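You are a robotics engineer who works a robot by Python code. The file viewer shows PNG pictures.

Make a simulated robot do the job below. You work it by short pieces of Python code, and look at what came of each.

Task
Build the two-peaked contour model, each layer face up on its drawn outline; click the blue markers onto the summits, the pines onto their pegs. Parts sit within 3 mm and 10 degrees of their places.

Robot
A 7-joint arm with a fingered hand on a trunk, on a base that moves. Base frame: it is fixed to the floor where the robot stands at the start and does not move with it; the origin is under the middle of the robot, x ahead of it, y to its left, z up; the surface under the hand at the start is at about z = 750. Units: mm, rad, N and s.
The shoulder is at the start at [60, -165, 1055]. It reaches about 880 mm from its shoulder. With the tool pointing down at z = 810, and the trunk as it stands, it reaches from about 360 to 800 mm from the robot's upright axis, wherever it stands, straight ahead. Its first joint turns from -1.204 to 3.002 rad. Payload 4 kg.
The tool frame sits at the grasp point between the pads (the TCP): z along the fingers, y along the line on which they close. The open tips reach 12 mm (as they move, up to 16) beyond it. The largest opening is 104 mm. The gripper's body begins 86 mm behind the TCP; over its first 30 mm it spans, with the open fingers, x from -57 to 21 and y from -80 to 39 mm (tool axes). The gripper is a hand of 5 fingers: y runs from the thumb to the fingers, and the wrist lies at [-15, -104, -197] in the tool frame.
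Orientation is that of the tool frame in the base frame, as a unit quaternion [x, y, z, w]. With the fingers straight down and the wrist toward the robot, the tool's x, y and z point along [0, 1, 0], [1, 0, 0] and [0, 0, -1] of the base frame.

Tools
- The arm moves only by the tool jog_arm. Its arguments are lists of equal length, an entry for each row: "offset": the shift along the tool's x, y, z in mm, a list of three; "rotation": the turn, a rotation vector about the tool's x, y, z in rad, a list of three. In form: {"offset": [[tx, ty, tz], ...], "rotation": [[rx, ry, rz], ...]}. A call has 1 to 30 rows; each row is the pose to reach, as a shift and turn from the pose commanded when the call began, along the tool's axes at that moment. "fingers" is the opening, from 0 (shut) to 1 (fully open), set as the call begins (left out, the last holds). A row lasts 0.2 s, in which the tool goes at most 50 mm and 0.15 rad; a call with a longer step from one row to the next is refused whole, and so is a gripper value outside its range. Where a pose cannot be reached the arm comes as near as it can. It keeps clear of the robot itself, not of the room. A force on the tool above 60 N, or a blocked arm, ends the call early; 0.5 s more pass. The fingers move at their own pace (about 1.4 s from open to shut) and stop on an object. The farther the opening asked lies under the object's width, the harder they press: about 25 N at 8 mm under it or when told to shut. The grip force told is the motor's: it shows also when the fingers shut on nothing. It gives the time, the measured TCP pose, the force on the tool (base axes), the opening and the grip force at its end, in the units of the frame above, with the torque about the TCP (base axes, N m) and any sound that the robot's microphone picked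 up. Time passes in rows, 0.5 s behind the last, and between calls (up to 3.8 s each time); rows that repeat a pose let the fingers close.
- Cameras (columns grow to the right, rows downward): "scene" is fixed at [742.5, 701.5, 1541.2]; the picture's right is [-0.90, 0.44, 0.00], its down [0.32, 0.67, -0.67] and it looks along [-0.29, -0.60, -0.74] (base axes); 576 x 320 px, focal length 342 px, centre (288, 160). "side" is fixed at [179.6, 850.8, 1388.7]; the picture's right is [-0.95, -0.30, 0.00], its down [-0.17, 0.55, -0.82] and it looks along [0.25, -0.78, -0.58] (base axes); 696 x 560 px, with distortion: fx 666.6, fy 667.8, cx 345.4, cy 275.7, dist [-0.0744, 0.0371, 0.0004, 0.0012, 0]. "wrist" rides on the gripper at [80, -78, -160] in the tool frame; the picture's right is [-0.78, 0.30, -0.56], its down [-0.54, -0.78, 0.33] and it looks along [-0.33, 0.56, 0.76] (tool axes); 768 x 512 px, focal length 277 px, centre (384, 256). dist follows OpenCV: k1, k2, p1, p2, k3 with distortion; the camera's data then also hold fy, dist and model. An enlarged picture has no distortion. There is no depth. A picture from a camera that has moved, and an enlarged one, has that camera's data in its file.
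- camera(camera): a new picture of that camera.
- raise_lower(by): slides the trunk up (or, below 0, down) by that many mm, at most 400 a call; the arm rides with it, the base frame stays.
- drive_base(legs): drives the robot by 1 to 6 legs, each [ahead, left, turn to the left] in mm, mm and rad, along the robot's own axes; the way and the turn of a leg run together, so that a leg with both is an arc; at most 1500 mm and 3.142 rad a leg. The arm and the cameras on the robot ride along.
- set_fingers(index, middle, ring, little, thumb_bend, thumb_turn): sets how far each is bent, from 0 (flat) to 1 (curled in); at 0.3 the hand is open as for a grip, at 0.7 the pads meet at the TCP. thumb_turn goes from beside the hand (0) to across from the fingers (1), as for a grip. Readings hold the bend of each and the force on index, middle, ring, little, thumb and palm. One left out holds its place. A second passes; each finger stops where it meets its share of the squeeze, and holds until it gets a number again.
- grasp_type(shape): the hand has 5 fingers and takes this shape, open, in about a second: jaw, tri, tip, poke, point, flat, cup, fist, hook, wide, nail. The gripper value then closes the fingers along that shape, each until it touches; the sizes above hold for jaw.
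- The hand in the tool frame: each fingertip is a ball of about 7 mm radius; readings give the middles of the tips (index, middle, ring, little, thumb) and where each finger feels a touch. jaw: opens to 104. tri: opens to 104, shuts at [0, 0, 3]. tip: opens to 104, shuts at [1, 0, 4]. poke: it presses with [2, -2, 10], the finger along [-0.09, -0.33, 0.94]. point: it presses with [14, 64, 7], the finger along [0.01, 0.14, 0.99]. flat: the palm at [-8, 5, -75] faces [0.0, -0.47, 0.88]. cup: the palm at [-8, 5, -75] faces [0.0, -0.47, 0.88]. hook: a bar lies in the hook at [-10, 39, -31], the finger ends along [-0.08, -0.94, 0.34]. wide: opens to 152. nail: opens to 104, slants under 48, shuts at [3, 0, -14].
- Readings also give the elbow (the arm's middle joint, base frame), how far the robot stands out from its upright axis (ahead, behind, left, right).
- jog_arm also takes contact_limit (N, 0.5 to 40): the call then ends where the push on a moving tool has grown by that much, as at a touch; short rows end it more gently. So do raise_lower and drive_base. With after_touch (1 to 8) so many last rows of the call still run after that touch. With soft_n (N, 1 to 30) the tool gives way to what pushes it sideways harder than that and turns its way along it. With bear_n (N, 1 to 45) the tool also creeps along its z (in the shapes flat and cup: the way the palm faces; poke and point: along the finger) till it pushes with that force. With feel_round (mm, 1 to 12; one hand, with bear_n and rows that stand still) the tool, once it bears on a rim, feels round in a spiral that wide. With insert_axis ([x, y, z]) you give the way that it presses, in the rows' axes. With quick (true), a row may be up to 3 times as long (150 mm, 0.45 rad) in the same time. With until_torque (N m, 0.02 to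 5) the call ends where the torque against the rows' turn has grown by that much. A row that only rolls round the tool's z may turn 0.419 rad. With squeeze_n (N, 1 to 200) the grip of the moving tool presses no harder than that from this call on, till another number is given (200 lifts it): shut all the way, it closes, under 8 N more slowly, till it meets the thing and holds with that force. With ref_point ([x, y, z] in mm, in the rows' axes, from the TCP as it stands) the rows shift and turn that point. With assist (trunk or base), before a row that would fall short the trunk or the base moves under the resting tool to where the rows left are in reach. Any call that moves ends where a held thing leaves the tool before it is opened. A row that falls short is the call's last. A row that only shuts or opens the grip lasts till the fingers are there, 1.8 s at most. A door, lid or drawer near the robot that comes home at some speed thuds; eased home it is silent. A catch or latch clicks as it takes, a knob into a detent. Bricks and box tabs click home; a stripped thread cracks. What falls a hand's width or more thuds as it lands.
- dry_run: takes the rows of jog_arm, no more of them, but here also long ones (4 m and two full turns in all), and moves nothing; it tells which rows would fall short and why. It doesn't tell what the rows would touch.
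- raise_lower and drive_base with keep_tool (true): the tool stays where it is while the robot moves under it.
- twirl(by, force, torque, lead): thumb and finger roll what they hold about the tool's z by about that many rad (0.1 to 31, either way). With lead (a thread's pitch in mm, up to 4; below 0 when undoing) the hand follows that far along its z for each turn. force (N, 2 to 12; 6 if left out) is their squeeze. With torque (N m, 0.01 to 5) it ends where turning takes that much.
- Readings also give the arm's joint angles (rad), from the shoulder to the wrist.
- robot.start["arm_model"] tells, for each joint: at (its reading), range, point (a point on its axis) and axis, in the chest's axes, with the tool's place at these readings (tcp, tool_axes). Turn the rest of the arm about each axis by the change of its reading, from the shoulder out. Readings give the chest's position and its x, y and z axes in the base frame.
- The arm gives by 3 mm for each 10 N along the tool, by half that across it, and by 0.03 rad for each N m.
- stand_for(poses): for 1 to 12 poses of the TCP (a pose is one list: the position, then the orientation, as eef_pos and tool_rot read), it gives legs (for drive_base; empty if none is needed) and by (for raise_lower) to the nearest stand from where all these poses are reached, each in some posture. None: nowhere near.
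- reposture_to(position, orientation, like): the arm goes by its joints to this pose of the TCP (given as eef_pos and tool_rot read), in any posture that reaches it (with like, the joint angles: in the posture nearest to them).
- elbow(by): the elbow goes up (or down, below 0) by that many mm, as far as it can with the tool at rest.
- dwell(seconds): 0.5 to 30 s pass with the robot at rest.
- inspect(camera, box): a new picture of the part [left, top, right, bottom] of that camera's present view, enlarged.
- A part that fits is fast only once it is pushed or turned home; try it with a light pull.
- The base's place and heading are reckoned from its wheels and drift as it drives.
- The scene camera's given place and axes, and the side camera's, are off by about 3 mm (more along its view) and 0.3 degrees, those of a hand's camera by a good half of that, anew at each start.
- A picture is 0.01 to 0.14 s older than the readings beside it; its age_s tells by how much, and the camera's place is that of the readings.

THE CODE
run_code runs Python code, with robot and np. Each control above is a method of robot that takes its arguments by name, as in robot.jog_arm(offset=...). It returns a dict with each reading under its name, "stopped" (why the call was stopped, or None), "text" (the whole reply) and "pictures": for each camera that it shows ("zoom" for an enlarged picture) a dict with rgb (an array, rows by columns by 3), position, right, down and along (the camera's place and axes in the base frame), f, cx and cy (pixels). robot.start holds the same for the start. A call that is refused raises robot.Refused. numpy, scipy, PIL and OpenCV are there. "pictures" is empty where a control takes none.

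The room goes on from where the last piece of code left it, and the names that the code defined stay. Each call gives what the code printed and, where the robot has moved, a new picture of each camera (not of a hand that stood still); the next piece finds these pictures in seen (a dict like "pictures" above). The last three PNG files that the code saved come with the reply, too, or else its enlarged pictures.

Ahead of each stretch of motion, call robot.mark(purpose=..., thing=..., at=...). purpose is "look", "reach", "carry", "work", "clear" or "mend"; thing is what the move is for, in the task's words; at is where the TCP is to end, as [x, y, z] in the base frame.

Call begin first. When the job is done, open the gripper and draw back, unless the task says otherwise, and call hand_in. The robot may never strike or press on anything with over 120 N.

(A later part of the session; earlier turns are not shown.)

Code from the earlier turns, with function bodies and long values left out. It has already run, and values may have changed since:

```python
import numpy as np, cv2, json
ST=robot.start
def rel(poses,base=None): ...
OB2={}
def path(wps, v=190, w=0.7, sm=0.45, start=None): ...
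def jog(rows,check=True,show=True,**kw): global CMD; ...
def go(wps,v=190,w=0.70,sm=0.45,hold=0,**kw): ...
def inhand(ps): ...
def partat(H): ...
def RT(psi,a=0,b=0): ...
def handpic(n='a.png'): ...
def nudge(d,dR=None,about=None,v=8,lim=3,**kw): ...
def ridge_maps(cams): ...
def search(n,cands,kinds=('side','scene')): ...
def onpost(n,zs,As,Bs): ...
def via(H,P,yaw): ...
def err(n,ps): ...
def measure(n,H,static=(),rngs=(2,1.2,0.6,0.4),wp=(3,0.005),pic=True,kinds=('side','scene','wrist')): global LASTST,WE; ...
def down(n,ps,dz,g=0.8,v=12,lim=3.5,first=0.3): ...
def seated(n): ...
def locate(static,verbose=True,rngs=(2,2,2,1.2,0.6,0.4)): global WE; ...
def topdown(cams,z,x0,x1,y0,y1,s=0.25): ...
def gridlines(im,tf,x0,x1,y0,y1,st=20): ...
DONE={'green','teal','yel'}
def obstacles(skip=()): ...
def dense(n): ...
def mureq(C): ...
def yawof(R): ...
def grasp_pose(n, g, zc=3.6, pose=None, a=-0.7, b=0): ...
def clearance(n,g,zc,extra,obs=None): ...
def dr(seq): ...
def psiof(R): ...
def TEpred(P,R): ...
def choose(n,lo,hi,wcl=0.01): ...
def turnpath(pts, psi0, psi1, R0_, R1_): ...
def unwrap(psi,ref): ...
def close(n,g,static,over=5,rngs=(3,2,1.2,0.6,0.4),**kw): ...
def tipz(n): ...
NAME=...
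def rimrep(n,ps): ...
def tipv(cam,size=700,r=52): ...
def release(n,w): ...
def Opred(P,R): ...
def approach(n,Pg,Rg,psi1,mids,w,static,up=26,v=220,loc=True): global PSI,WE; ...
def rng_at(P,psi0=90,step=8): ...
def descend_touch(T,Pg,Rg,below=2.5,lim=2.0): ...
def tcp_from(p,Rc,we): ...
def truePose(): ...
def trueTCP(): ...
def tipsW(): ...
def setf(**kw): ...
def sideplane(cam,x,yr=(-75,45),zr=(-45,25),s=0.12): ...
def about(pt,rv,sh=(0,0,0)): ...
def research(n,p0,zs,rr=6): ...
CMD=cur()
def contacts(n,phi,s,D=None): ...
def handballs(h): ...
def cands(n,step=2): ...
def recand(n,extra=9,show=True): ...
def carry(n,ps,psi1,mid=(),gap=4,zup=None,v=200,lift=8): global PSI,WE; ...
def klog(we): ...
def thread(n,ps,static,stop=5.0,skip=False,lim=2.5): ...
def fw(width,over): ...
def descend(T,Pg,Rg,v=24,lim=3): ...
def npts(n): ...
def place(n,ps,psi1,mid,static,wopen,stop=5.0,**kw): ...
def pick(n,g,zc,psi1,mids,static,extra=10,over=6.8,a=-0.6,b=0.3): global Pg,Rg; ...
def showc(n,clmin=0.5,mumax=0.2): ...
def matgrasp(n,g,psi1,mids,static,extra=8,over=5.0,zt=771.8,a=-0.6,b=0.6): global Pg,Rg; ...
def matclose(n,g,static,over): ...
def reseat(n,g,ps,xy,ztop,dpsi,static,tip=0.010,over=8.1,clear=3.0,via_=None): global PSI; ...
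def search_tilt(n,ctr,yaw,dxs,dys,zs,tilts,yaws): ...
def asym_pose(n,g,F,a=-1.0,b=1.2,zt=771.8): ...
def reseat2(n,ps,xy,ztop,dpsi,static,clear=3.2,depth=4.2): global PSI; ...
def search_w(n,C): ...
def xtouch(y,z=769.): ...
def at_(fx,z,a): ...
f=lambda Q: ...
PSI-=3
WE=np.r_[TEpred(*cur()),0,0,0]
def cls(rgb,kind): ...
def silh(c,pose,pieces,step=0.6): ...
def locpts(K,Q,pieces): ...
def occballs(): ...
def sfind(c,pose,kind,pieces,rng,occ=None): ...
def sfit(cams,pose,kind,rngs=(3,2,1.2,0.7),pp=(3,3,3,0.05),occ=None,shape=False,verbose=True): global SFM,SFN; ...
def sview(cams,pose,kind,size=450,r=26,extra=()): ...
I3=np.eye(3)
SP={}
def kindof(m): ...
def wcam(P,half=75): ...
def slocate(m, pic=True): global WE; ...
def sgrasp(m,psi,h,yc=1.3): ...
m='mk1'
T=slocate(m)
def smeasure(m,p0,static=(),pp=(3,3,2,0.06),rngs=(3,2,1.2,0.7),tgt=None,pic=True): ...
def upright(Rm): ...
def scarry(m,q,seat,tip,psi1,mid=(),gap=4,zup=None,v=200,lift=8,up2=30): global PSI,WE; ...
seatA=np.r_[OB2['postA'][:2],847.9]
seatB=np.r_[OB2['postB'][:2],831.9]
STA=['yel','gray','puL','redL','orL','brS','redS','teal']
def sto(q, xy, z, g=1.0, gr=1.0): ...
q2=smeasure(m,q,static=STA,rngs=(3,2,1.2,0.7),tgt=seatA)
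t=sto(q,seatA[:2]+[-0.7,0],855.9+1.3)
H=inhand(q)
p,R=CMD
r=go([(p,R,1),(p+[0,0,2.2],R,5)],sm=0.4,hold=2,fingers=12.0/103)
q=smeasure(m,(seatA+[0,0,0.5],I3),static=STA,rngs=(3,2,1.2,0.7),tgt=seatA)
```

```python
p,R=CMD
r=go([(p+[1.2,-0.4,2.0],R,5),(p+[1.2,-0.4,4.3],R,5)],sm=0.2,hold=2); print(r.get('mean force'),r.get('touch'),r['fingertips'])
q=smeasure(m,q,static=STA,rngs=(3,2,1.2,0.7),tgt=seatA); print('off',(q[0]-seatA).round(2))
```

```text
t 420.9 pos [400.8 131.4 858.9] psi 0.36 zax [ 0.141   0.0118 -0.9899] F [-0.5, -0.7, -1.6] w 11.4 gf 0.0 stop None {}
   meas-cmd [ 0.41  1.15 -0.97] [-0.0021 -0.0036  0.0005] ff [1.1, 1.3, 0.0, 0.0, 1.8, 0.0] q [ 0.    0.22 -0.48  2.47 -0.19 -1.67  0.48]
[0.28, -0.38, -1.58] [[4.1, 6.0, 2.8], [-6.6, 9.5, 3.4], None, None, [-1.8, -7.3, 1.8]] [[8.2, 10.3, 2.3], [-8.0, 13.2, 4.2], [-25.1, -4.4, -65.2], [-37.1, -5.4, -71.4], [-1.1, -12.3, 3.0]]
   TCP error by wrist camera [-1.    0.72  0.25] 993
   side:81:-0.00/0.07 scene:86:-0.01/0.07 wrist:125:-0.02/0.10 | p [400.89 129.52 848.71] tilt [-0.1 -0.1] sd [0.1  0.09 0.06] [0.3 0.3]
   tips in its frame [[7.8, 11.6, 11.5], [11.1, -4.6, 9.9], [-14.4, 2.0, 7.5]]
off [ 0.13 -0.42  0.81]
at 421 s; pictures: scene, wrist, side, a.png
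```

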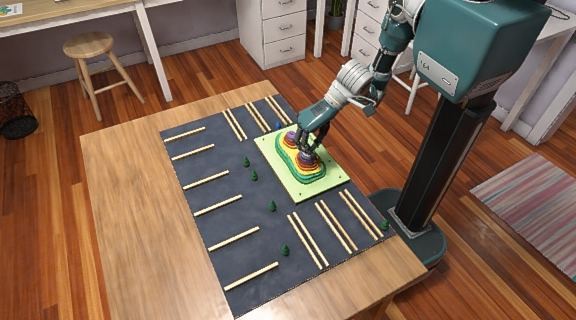

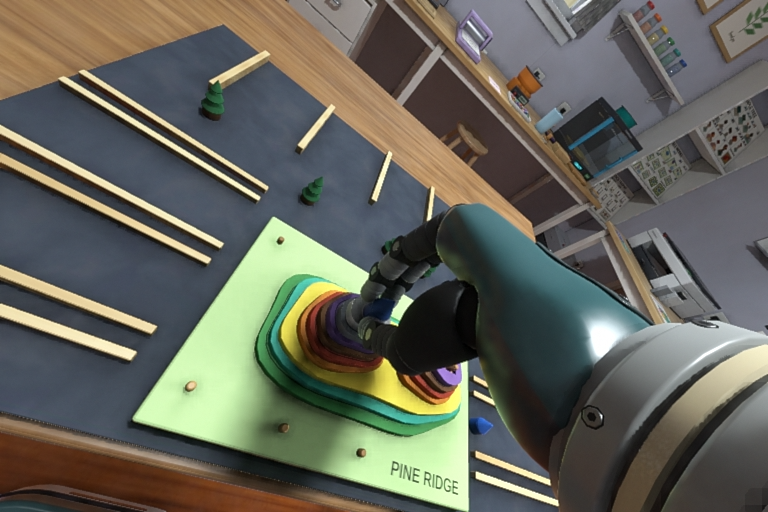

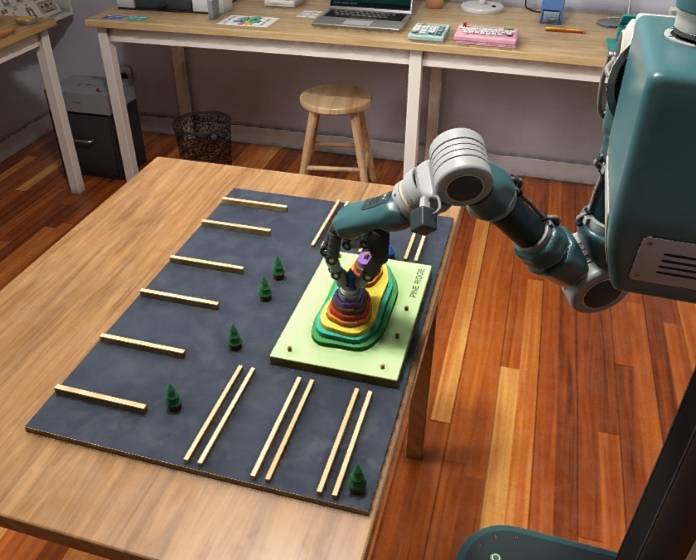

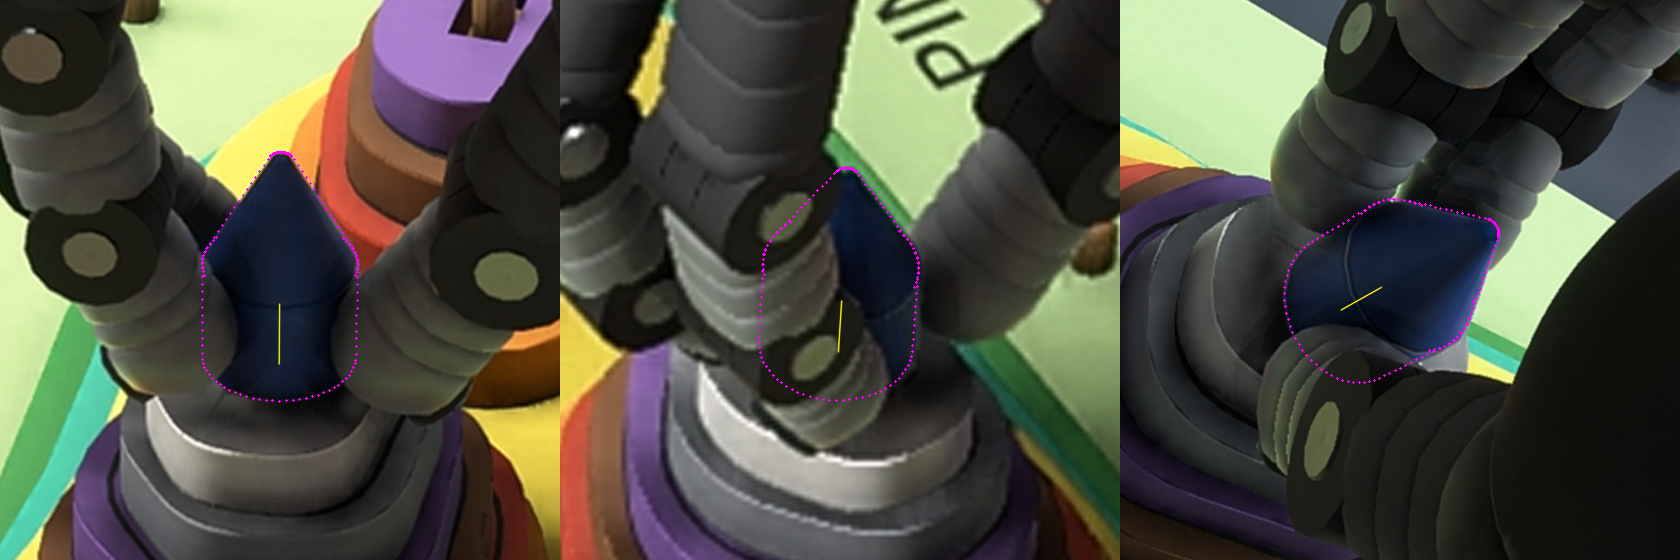

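```python
DONE.add(m); SP[m]=q
m='mk2'; Pg,Rg=sgrasp(m,-34,9.2); p=CMD[0]; print(Pg)
robot.mark(purpose='clear',thing=NAME[m],at=(p+[0,0,24]).tolist())
T=approach(m,Pg,Rg,-34,[(p+[0,0,0.3],0,1.5),(p+[0,0,12],0,45),(p+[0,-8,26],0.04,120),((398,0,872),0.55)],22,[],up=28,loc=False)
T=slocate(m); print('to go',Pg-T,ST['elbow'])
```

```text
[394.67064016 -81.64373751 772.60265259]
Traceback (most recent call last):
  File "code188", line 4, in <module>
    T=approach(m,Pg,Rg,-34,[(p+[0,0,0.3],0,1.5),(p+[0,0,12],0,45),(p+[0,-8,26],0.04,120),((398,0,872),0.55)],22,[],up=28,loc=False)
  File "code94", line 16, in approach
    r=go(turnpath(list(mids)+[(hov+np.r_[d*9,22],0.97),(hov,1,100)],PSI,p1,CMD[1],Rg),v=v,fingers=fw(w,0)); PSI=p1
  File "code23", line 37, in go
    return jog(rows,**kw)
  File "code23", line 24, in jog
    assert 'every row is in reach' in d['text'],d['text']
           ^^^^^^^^^^^^^^^^^^^^^^^^^^^^^^^^^^^^
AssertionError: would fall short: row 5, 6 (row 5: joint 4 at its end (1 is at the shoulder); short by 10.0 mm and 0.017 rad; another posture of the arm reaches the last pose; with assist the robot looks for a place from which the rows are in reach)
fingertips at the last pose, as now bent (base frame): [[409.0, -84.0, 797.0], [402.0, -99.0, 796.0], [378.0, -103.0, 865.0], [371.0, -112.0, 871.0], [385.0, -78.0, 797.0]]
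at 421 s; pictures: scene, wrist, side
```

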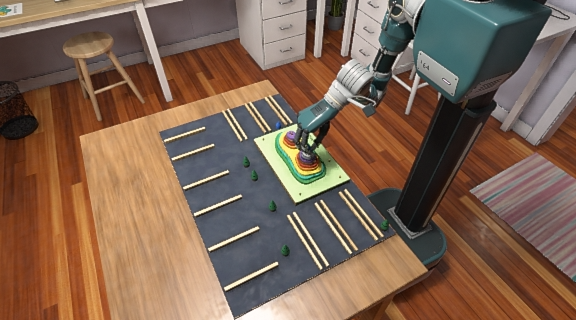

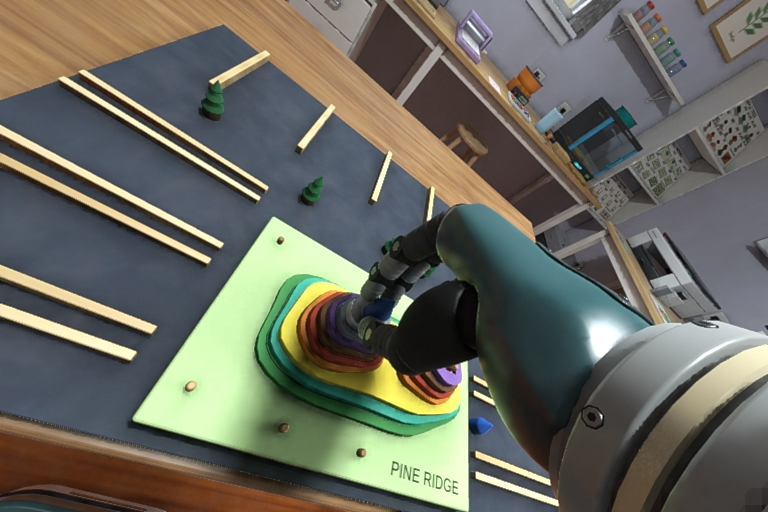

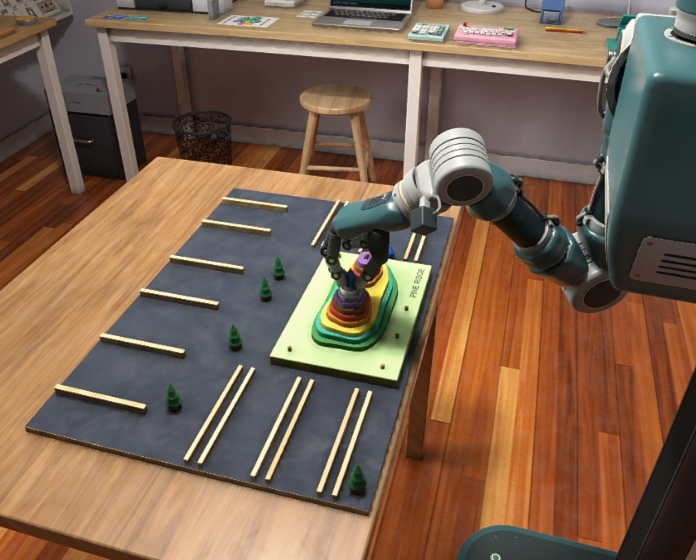

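```python
def dryok(wps,v=220):
    rows=path(wps,v); d=robot.dry_run(offset=rows[:,:3].tolist(),rotation=rows[:,3:].tolist()); return d['text'].split('\n')[0][:200]
hov=Pg-Opred(Pg,Rg)+[0,0,28]
for mid in [((420,10,870),0.6),((430,10,868),0.6),((440,10,865),0.65)]:
    mids=[(p+[0,0,0.3],0,1.5),(p+[0,0,12],0,45),(p+[4,-8,26],0.1,120),mid]
    t=dryok(turnpath(mids+[(hov+[3,8,22],0.97),(hov,1,100),(hov-[0,0,28],1,100)],PSI,-34,CMD[1],Rg)); print(mid,t)
    if 'every row' in t: break
if 'every row' in t:
    T=approach(m,Pg,Rg,-34,mids,22,[],up=28,loc=False)
    T=slocate(m); print('to go',Pg-T,ST['elbow'])
```

```text
((420, 10, 870), 0.6) every row is in reach
t 423.9 pos [396.9 -84.6 801.6] psi -34.05 zax [-9.0e-04  1.8e-03 -1.0e+00] F [0.1, -0.1, -1.0] w 21.2 gf 0.1 stop None {}
   meas-cmd [0.11 0.58 1.89] [ 0.0018  0.0009 -0.0009] ff [0.0, 0.1, 0.0, 0.0, 0.0, 0.0] q [-0.17  0.32  0.1   2.33 -0.04 -1.64  0.63]
   to go [  0.47  -0.36 -29.18] [[8.9, 17.4, 3.7], [-8.7, 17.2, 3.7], [-24.4, -7.4, -55.7], [-36.6, -8.4, -62.2], [0.0, -17.9, 2.8]]
   wrist:202:0.00/0.07 | p [395.86 -79.27 759.88] tilt [-0.1  0. ] sd [0.05 0.17 0.3 ] [0.1 0.1]
   wrist shift [-0.12 -3.1   0.02] 202
to go [  0.24940741   2.7630378  -28.84689443] [23.0, -78.0, 841.8]
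at 424 s; pictures: scene, wrist, side, a.png
```

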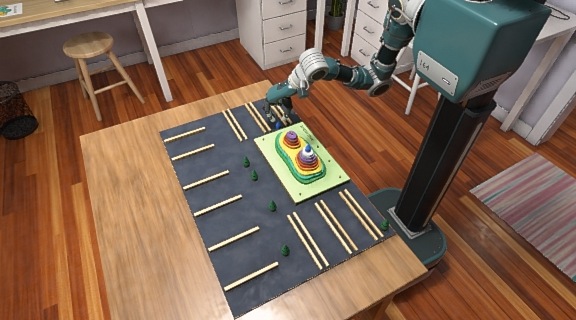

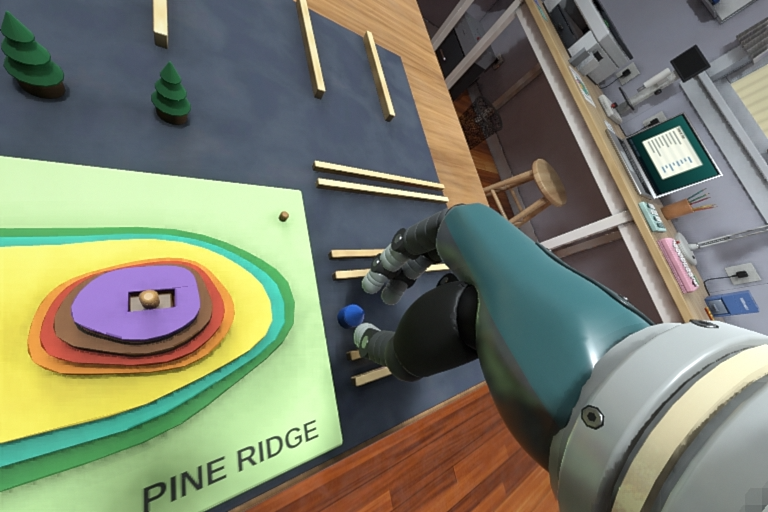

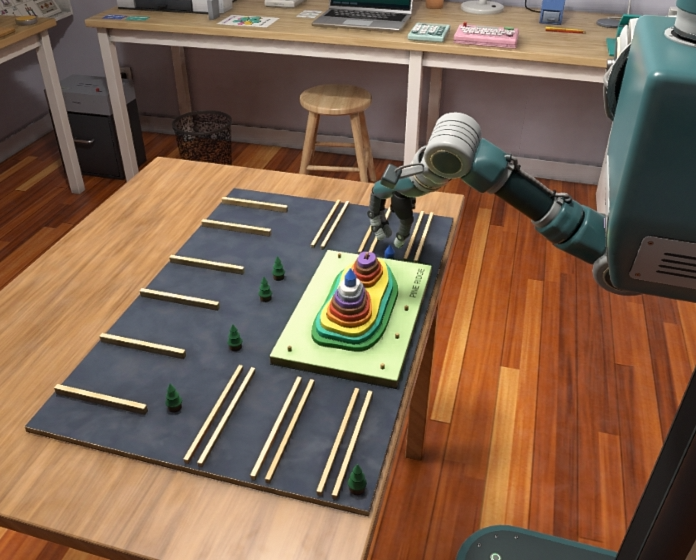

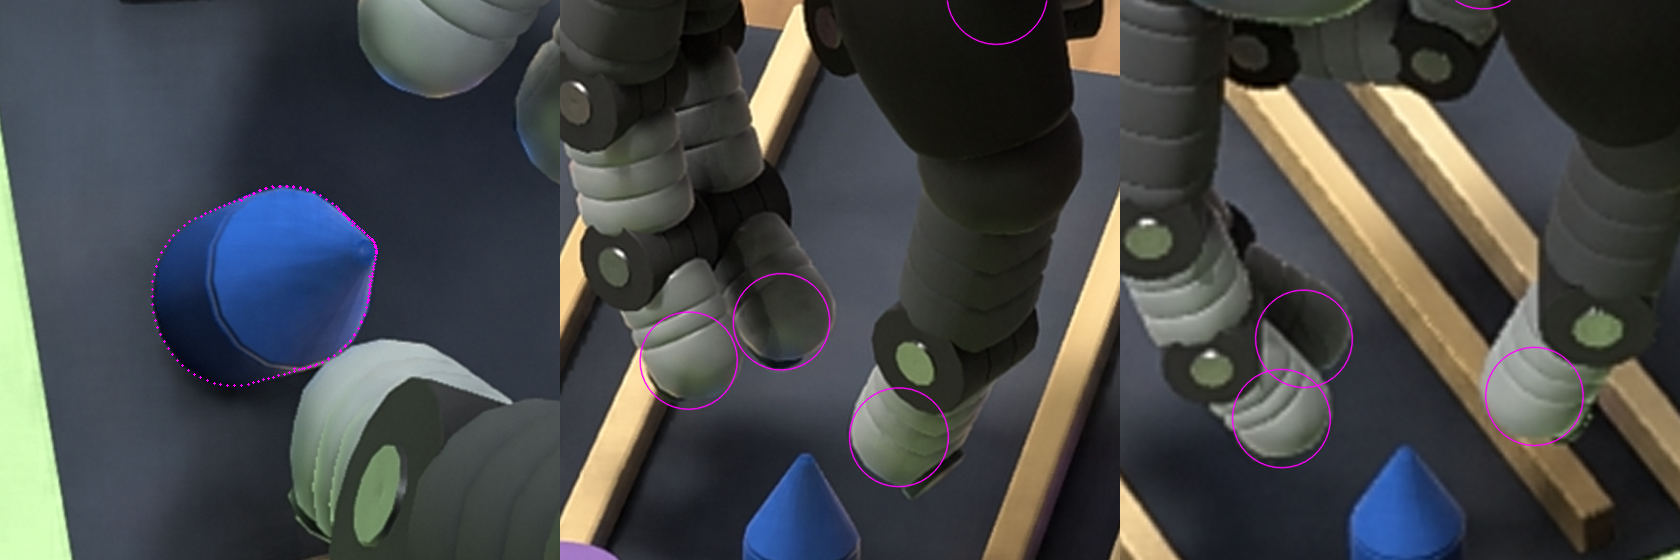

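```python
Ts=T.copy(); locate(['yel','teal','green','orS','redS','brS']); T=trueTCP(); print(Ts,T); WE[:3]+=0.4*(Ts-T)
Rg=RT(-34,-2.3,0); Pg=SP[m][0]+[0,0,9.2]-Rg@np.array([0,1.1,3.3])
T_,R_=truePose(); Rc=Rg@R_.T@CMD[1]; d=Pg-T_; p=CMD[0]; print(d)
r=go([(p+d*[1,1,0.4],Rc,25),(p+d+[0,0,2.5],Rc,25),(p+d,Rc,10)],sm=0.3,hold=2,contact_limit=3); print(r.get('touch'),r.get('mean force'))
T=slocate(m,pic=True); locate(['yel','teal','green','orS','redS','brS']); print('left',Pg-T,Pg-trueTCP(), (tipsW()-SP[m][0])[[0,1,4]].round(1))
```

```text
wrist/yel:167:0.23 wrist/teal:86:0.32 wrist/green:114:0.12 wrist/orS:406:0.05 wrist/redS:80:0.14 wrist/brS:362:0.05 | sd [3. 3. 3.] [3.44 3.44 3.44] | wrist err [-3.75  1.42  0.09] [-0.0117 -0.0152 -0.0061]
   TCP error by wrist camera [-2.01 -0.56  1.68] 1215
[394.42123275 -84.40677531 801.44954703] [393.29907203 -82.65989444 803.55905238]
[  0.9794525    1.67663182 -30.35940112]
t 426.6 pos [396.5 -83.9 772.3] psi -33.69 zax [ 0.0184 -0.0174 -0.9997] F [0.6, -0.4, 1.7] w 21.3 gf 0.0 stop stopped in row 11: the force on the tool changed by as much as was asked; the commanded pose now lies on the row's line, as far along as the tool got {}
   meas-cmd [0. 0. 0.] [0. 0. 0.] ff [0.1, 0.0, 0.1, 0.1, 1.8, 0.0] q [-0.24  0.3   0.07  2.27 -0.09 -1.5   0.65]
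[None, None, None, None, [4.5, -22.3, 12.3]] [-0.75, 0.19, 3.14]
   wrist:135:0.06/0.12 | p [395.36 -81.96 760.29] tilt [-0. -0.] sd [0.07 0.22 0.3 ] [0.1 0.1]
   wrist shift [ 0.39 -0.41 -0.39] 135
   wrist/yel:168:0.26 wrist/teal:90:0.34 wrist/green:170:0.13 wrist/orS:254:0.06 wrist/redS:84:0.16 wrist/brS:323:0.04 | sd [3. 3. 3.] [3.44 3.44 3.44] | wrist err [-3.49  2.16  0.3 ] [-0.0108 -0.0113 -0.003 ]
   TCP error by wrist camera [-2.07  0.41  1.77] 1089
left [ 0.35535918  0.47358619 -1.12320386] [ 0.41346001  0.0164189  -1.45742866] [[ 18.1  -1.7  10.9]
 [  8.1 -16.2  11. ]
 [-16.2  10.5  10.4]]
at 427 s; pictures: scene, wrist, side, a.png
```

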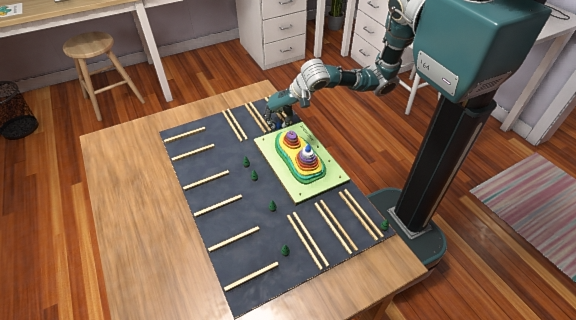

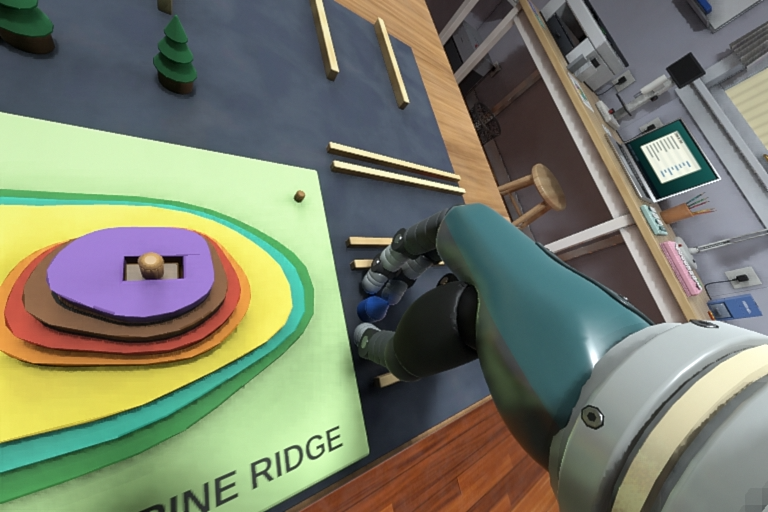

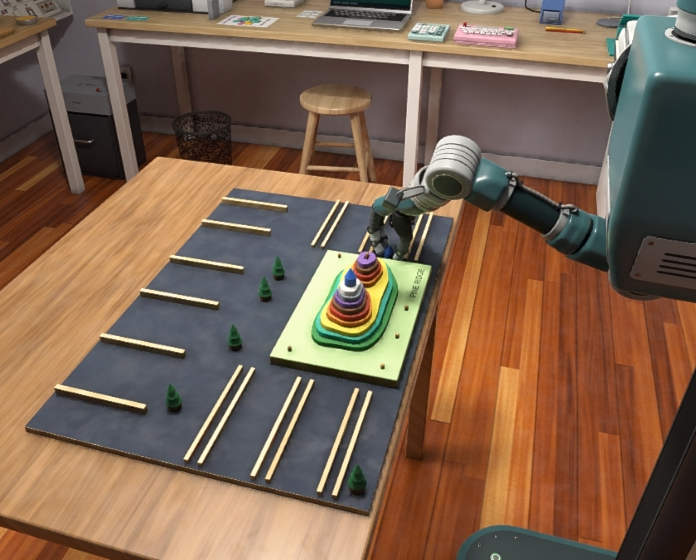

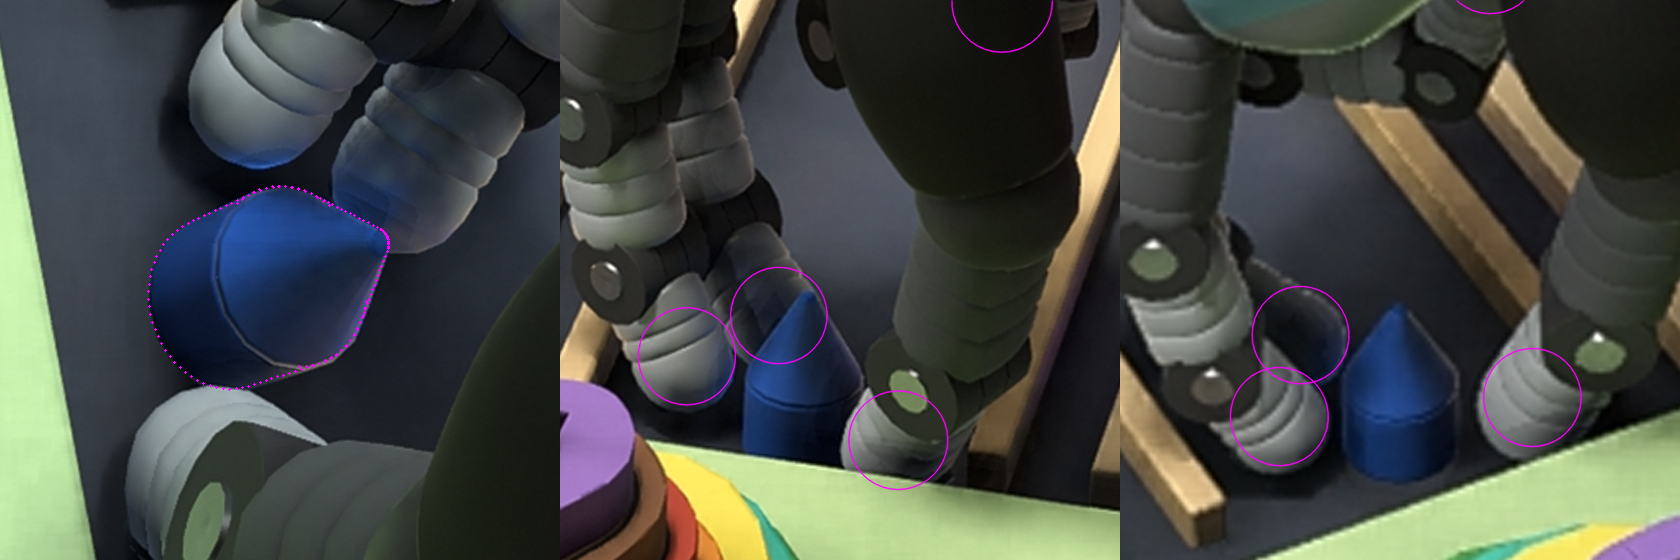

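```python
r=jog(np.array([[0,0,-0.4,0,0,0],[0,0,-0.4,0,0,0]]),fingers=fw(13.8,6.3)); print(r['fingertips'],r.get('touch'))
STB=['yel','teal','green','orS','redS','brS']
q=smeasure(m,SP[m],static=STB,pp=(3,3,0.5,0.06))
```

```text
t 427.9 pos [395.1 -84.4 771.9] psi -33.69 zax [ 0.0184 -0.0174 -0.9997] F [0.3, 0.2, -0.2] w 9.7 gf 15.7 stop None {}
   meas-cmd [-1.39 -0.51 -0.8 ] [0. 0. 0.] ff [8.6, 8.1, 0.0, 0.0, 15.7, 0.1] q [-0.24  0.3   0.08  2.27 -0.09 -1.5   0.65]
[[10.0, 10.9, 3.1], [-8.3, 10.4, 3.1], [-24.7, -7.2, -61.9], [-34.9, -8.6, -67.1], [0.2, -10.8, 1.9]] [[7.1, 8.8, 2.8], [-5.7, 6.9, 3.3], None, None, [-0.4, -5.7, 3.5]]
   TCP error by wrist camera [-2.05  0.34  1.78] 1101
   side:92:-0.05/0.14 scene:105:-0.03/0.16 wrist:103:0.02/0.12 | p [397.53 -83.87 760.39] tilt [-0.7  0.9] sd [0.08 0.12 0.11] [0.3 0.3]
   tips in its frame [[12.0, 3.4, 10.5], [1.5, -11.5, 10.5], [-11.5, 7.3, 11.2]]
at 428 s; pictures: scene, wrist, side, a.png
```

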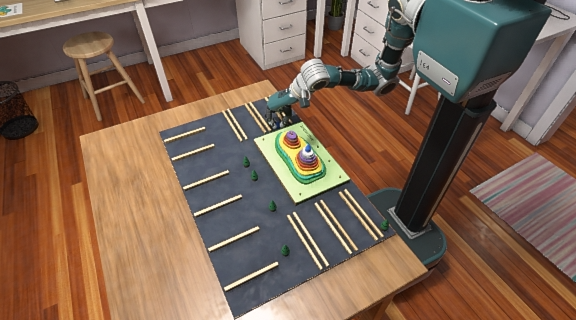

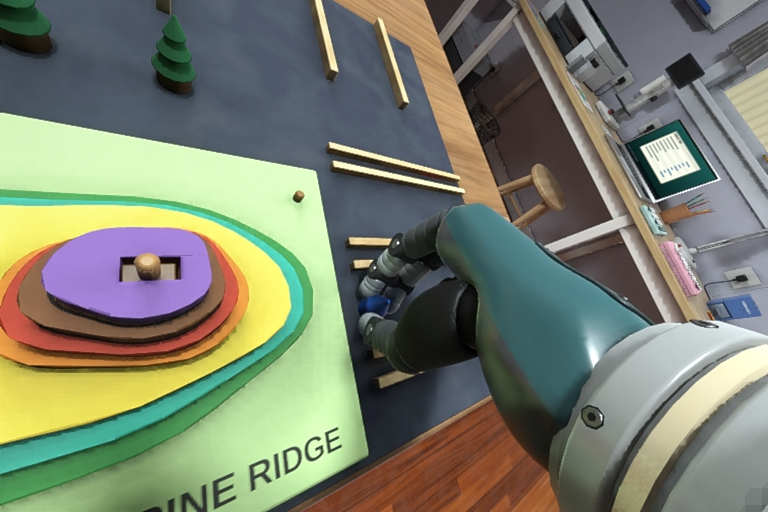

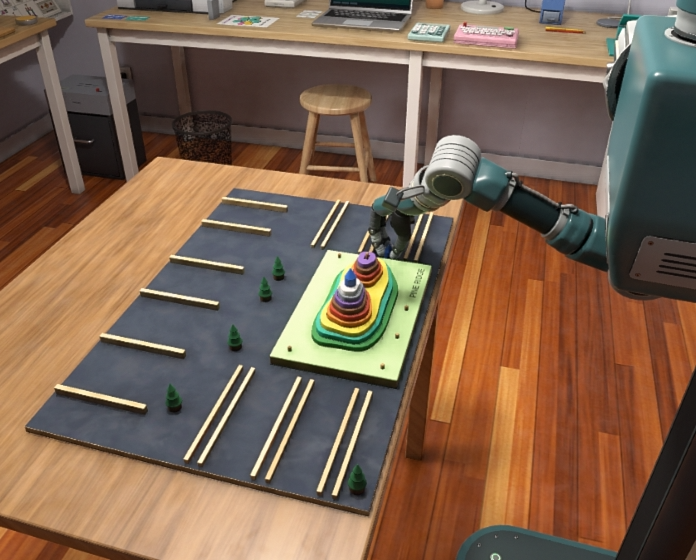

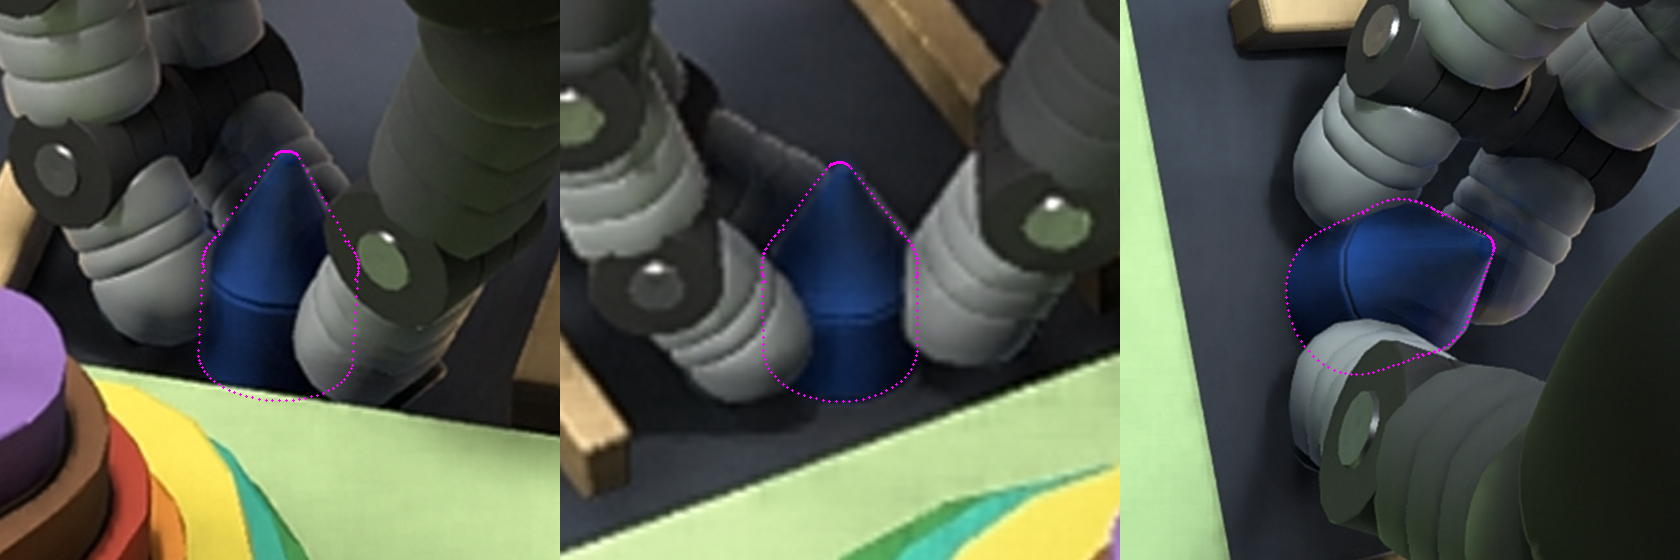

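```python
q0=scarry(m,q,seatB,839.9,-18,mid=[((400,-50,852),0.45)],gap=5)
STB=['yel','teal','green','orS','redS','brS','puL','redL','orL']
q=smeasure(m,q0,static=STB,rngs=(4,3,2,1.2,0.7),tgt=seatB); print('off',(q[0]-seatB).round(2))
if SFN>150 and np.abs(q[0]-seatB)[:2].max()<5:
    H=inhand(q)
    r=go([(*sto(q,seatB[:2],max(q[0][2]-2,842)),6),(*sto(q,seatB[:2],839.9+1.3),8)],w=0.1,sm=0.3,contact_limit=2.5)
    q=smeasure(m,partat(H),static=STB,rngs=(2,1.2,0.7),tgt=seatB); print('off',(q[0]-seatB).round(2))
```

```text
t 430.3 pos [403.2  31.7 855. ] psi -17.41 zax [ 0.0252 -0.0039 -0.9997] F [0.2, 0.0, 0.7] w 9.8 gf 11.6 stop None {}
   meas-cmd [-0.96  0.67 -1.34] [ 0.002  -0.0034  0.0049] ff [6.5, 6.8, 0.0, 0.0, 10.3, 0.1] q [ 0.    0.26 -0.21  2.45 -0.11 -1.82  0.54]
[[9.0, 10.9, 3.0], [-7.5, 11.5, 4.1]] [-0.5, -11.9, 2.5] [[5.9, 8.4, 2.9], [-5.2, 6.4, 3.7], None, None, [-0.3, -7.0, 2.9]]
   TCP error by wrist camera [-0.05 -1.29 -0.58] 2537
   side:78:0.00/0.10 scene:102:-0.06/0.08 wrist:91:-0.03/0.11 | p [405.15  33.26 842.94] tilt [-2.7 -0.1] sd [0.12 0.11 0.07] [0.3 0.4]
   tips in its frame [[11.7, 1.7, 9.3], [3.1, -12.4, 8.4], [-12.5, 6.3, 10.3]]
off [ 0.94 -0.02 11.04]
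t 431.8 pos [403.2  32.7 854.4] psi -17.51 zax [-0.0269 -0.0073 -0.9996] F [-0.3, -0.3, 0.3] w 9.2 gf 11.2 stop None {}
   meas-cmd [-0.65  1.63 -0.23] [0.0001 0.0015 0.0031] ff [6.5, 6.2, 0.0, 0.0, 11.0, 0.0] q [ 0.04  0.25 -0.21  2.43 -0.09 -1.89  0.52]
   TCP error by wrist camera [-0.86  0.01 -0.42] 2828
   side:85:-0.06/0.19 scene:87:-0.06/0.13 wrist:95:-0.04/0.08 | p [404.56  33.31 841.69] tilt [0.6 0.1] sd [0.16 0.13 0.09] [0.4 0.5]
   tips in its frame [[11.5, 1.7, 8.7], [0.8, -13.1, 9.7], [-11.5, 6.4, 9.3]]
off [0.36 0.03 9.79]
at 432 s; pictures: scene, wrist, side, a.png
```

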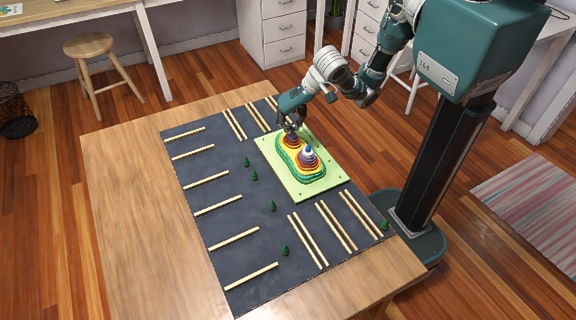

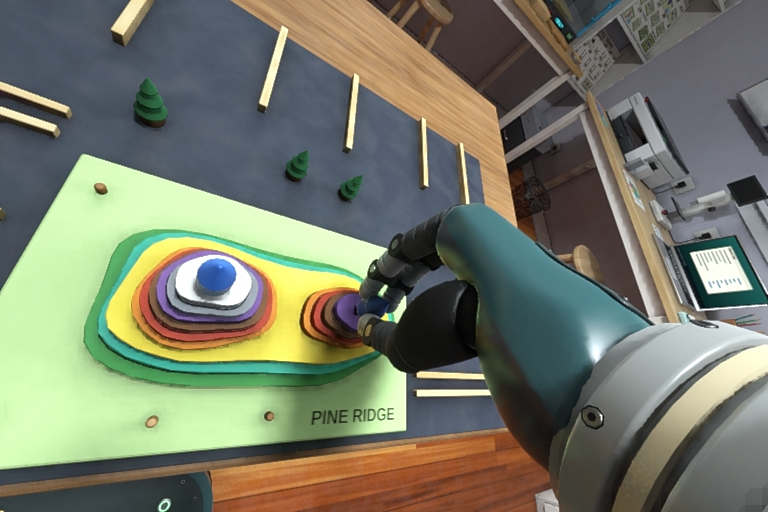

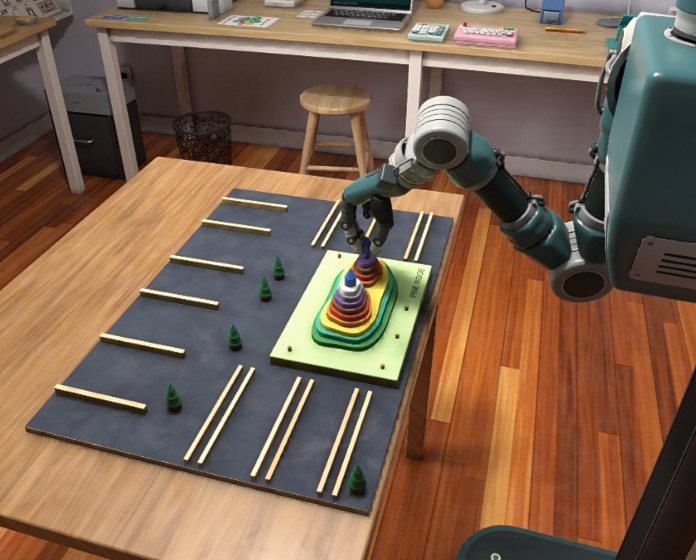

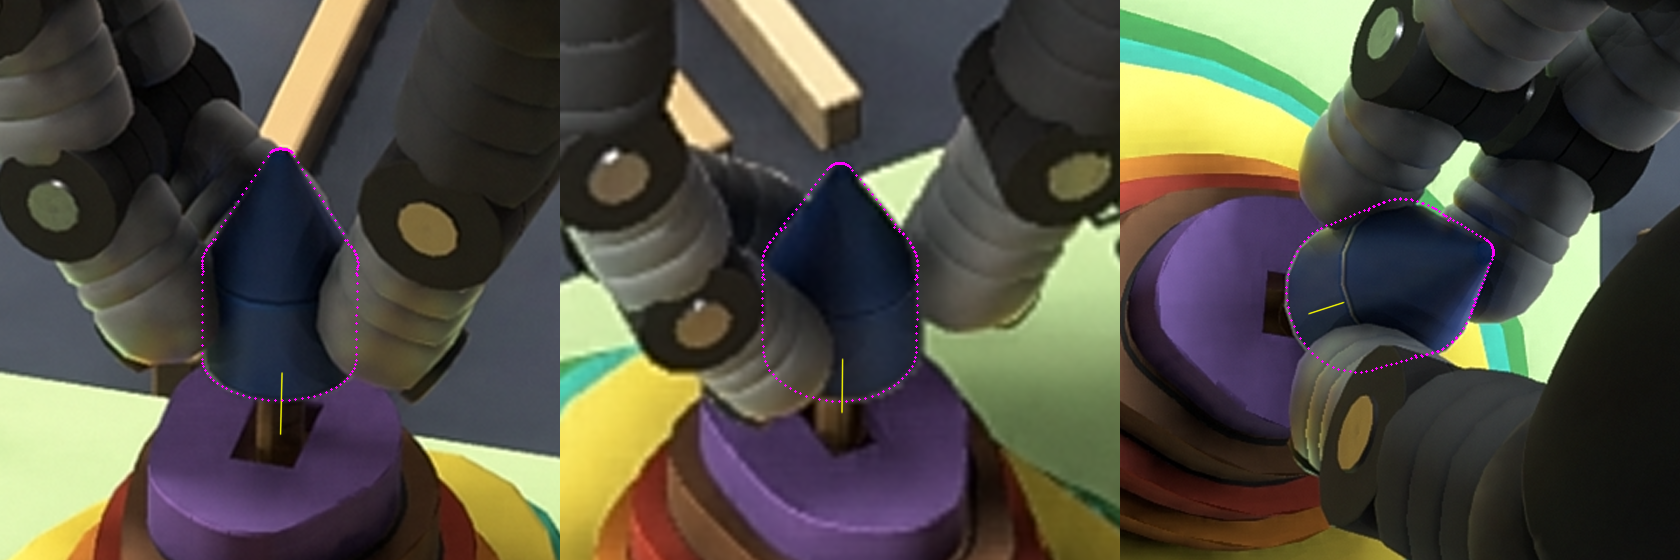

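```python
def heard(r): return ' '.join(l for l in r['text'].split('\n') if 'heard' in l)
robot.mark(purpose='work',thing=NAME[m],at=(CMD[0]-[0,0,9]).tolist())
H=inhand(q); p,R=CMD; e=(seatB-q[0])*[0.7,0.7,0]
r=go([(p+e+[0,0,-0.8],R,4),(p+e+[0,0,-11.3],R,7)],sm=0.2,hold=2,contact_limit=8); print(r.get('mean force'),r.get('touch'),r['fingertips'])
q=smeasure(m,(seatB+[0,0,0.8],I3),static=STB,rngs=(3,2,1.2,0.7),tgt=seatB); print('off',(q[0]-seatB).round(2))
if 'snap' in heard(r) and 'pop' not in heard(r):
    p,R=CMD; fz=(r.get('mean force') or r['force'])[2]; up=fz*0.45+1.8
    r=go([(p,R,1),(p+[0,0,0.1],R,0.4),(p+[0,0,up],R,5)],sm=0.2,hold=3,fingers=12.0/103); print(r.get('mean force'),r.get('touch'))
    q=smeasure(m,q,static=STB,rngs=(3,2,1.2,0.7),tgt=seatB); print('off',(q[0]-seatB).round(2))
```

```text
t 434.4 pos [404.5  32.4 843.6] psi -17.58 zax [-0.0257 -0.0089 -0.9996] F [1.8, -0.5, 2.5] w 9.2 gf 10.1 stop None {'heard': 'snap'}
   meas-cmd [0.9  1.36 0.27] [-0.0016  0.0003  0.0019] ff [6.3, 5.3, 0.1, 0.1, 8.4, 0.1] q [ 0.02  0.26 -0.22  2.41 -0.09 -1.84  0.55]
   !! heard: snap
[1.44, -1.01, 2.47] [[5.6, 7.6, 2.8], [-6.3, 7.6, 3.5], None, None, [-0.1, -6.4, 2.7]] [[9.0, 11.3, 3.5], [-10.4, 10.2, 3.5], [-24.8, -5.4, -64.9], [-37.1, -5.5, -70.5], [0.2, -11.1, 3.5]]
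   TCP error by wrist camera [-0.81 -0.17 -0.56] 2634
   side:82:0.03/0.20 scene:81:-0.05/0.22 wrist:112:-0.04/0.13 | p [404.45  32.73 832.56] tilt [-0.2  0.7] sd [0.11 0.1  0.11] [0.3 0.3]
   tips in its frame [[11.5, 5.1, 8.1], [4.6, -13.1, 8.2], [-12.5, 3.4, 8.7]]
off [ 0.24 -0.55  0.66]
t 436.6 pos [403.7  32.  845. ] psi -17.58 zax [-0.0269 -0.0073 -0.9996] F [1.5, -0.4, -2.2] w 12.4 gf 0.0 stop None {}
   meas-cmd [ 0.1   0.96 -1.24] [0.     0.0015 0.0019] ff [1.6, 1.4, 0.0, 0.0, 0.2, 0.0] q [ 0.02  0.26 -0.22  2.42 -0.09 -1.85  0.55]
[1.61, -0.64, -0.97] [[6.3, 9.2, 3.5], [-5.3, 7.9, 2.9], None, None, None]
   TCP error by wrist camera [-0.18 -0.49 -1.27] 2631
   side:100:-0.07/0.13 scene:112:-0.07/0.11 wrist:123:-0.05/0.15 | p [404.66  32.74 832.65] tilt [-0.7  0.7] sd [0.08 0.09 0.08] [0.3 0.3]
   tips in its frame [[12.7, 5.9, 9.7], [6.0, -13.2, 9.8], [-15.2, 3.7, 9.8]]
off [ 0.45 -0.54  0.75]
at 437 s; pictures: scene, wrist, side, a.png
```

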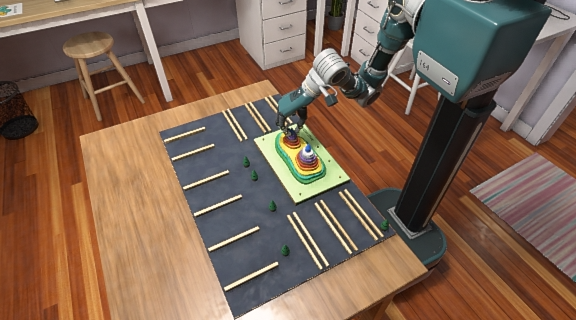

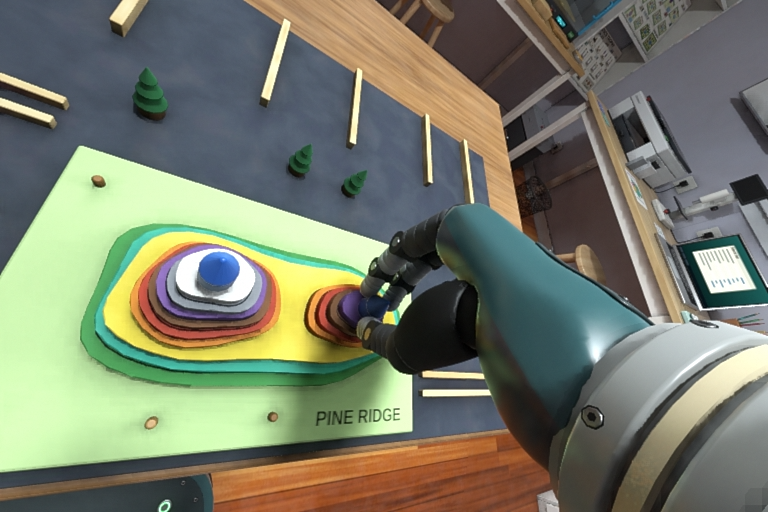

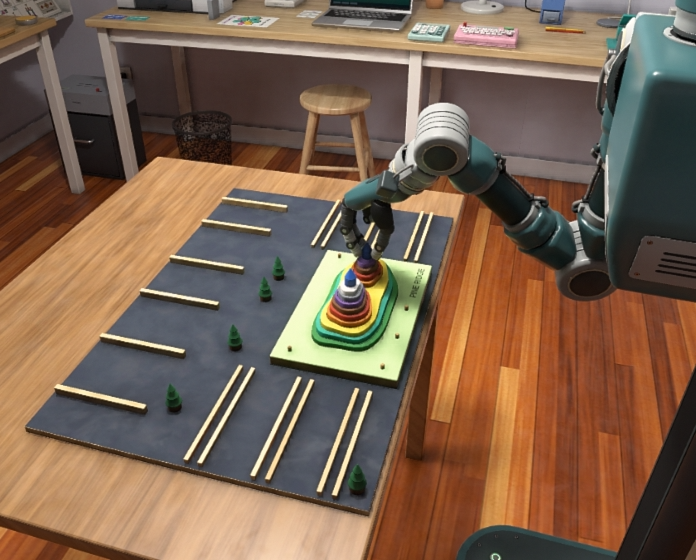

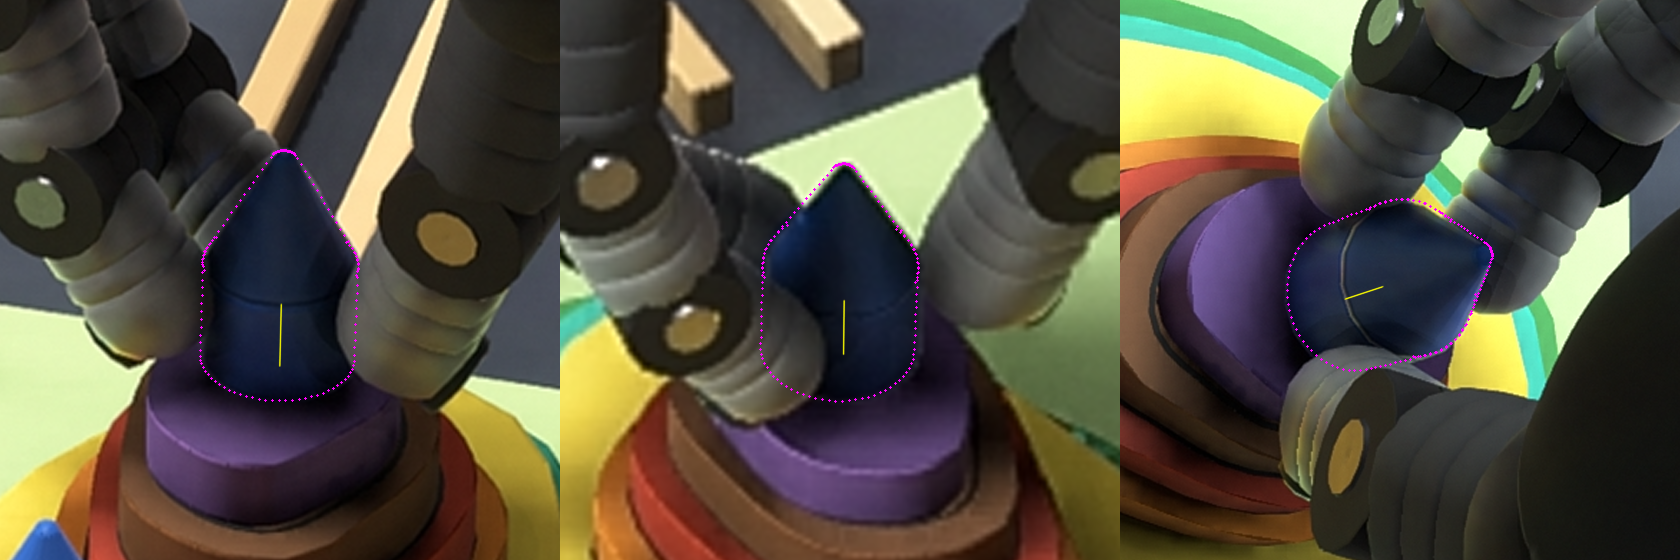

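```python
DONE.add(m); SP[m]=q
def dryposes(Ps):
    off,rot=rel(Ps,CMD); d=robot.dry_run(offset=np.array(off).tolist(),rotation=np.array(rot).tolist()); return d['text'].split('\n')[0][:110]
for pg in ['peg5','peg4','peg3']:
    for psi in (-50,-35,-18,0):
        P=np.r_[OB2[pg][:2],799]; R_=RT(psi,-2.3); print(pg,psi,dryposes([(np.array([450,P[1]+10,905.]),RT(-18)),(P+[0,0,100],R_),(P,R_)]))
def pgrasp(m,psi,h=18.8):
    R=RT(psi,-2.3,0); return SP[m][0]+[0,0,h]-R@np.array([0,1.3,3.3]),R
m='pine4'; Pg,Rg=pgrasp(m,-12); p=CMD[0]
robot.mark(purpose='clear',thing='blue marker',at=(p+[0,0,30]).tolist())
T=approach(m,Pg,Rg,-12,[(p+[0,0,0.3],0,1.5),(p+[0,0,14],0,45),(p+[2,0,34],0.04,120),((470,32,878),0.5)],23,[],up=28,loc=False)
T=slocate(m); print('to go',Pg-T,ST['elbow'])
```

```text
peg5 -50 would fall short: row 2 (row 2: joint 4, 6 at its end (1 is at the shoulder); short by 32.0 mm and 0.157 rad; 
peg5 -35 would fall short: row 2, 3 (row 2: joint 4, 6 at its end (1 is at the shoulder); short by 51.0 mm and 0.122 ra
peg5 -18 would fall short: row 2, 3 (row 2: joint 4, 6 at its end (1 is at the shoulder); short by 62.0 mm and 0.035 ra
peg5 0 would fall short: row 2, 3 (row 2: joint 4, 6 at its end (1 is at the shoulder); short by 68.0 mm and 0.175 ra
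peg4 -50 every row is in reach
peg4 -35 every row is in reach
peg4 -18 would fall short: row 2, 3 (row 2: joint 4, 6 at its end (1 is at the shoulder); short by 35.0 mm and 0.017 ra
peg4 0 would fall short: row 2, 3 (row 2: joint 4, 6 at its end (1 is at the shoulder); short by 49.0 mm and 0.122 ra
peg3 -50 every row is in reach
peg3 -35 every row is in reach
peg3 -18 every row is in reach
peg3 0 would fall short: row 2 (row 2: joint 4 at its end (1 is at the shoulder); short by 8.0 mm and 0.017 rad; anot
t 439.4 pos [554.5  30.  808.2] psi -12.02 zax [ 0.0375 -0.0082 -0.9993] F [0.2, -0.8, -0.1] w 20.4 gf 0.1 stop None {}
   meas-cmd [-1.01  1.09 -1.4 ] [ 0.0001  0.0017 -0.0003] ff [0.1, 0.0, 0.1, 0.0, 0.0, 0.0] q [ 0.28  0.23 -0.21  1.91 -0.   -1.51  0.45]
   to go [ -0.18   0.57 -25.68] [[8.6, 18.0, 3.5], [-8.8, 18.6, 3.8], [-24.7, -7.7, -54.8], [-36.2, -7.7, -62.0], [0.1, -19.2, 3.5]]
   wrist:184:0.01/0.09 | p [554.01  31.4  759.97] tilt [ 0. -0.] sd [0.11 0.14 0.27] [0.1 0.1]
   wrist shift [ 0.3  -0.82 -0.07] 184
to go [ -0.0276355    0.67804221 -26.38671228] [167.4, -39.9, 849.7]
at 439 s; pictures: scene, wrist, side, a.png
```

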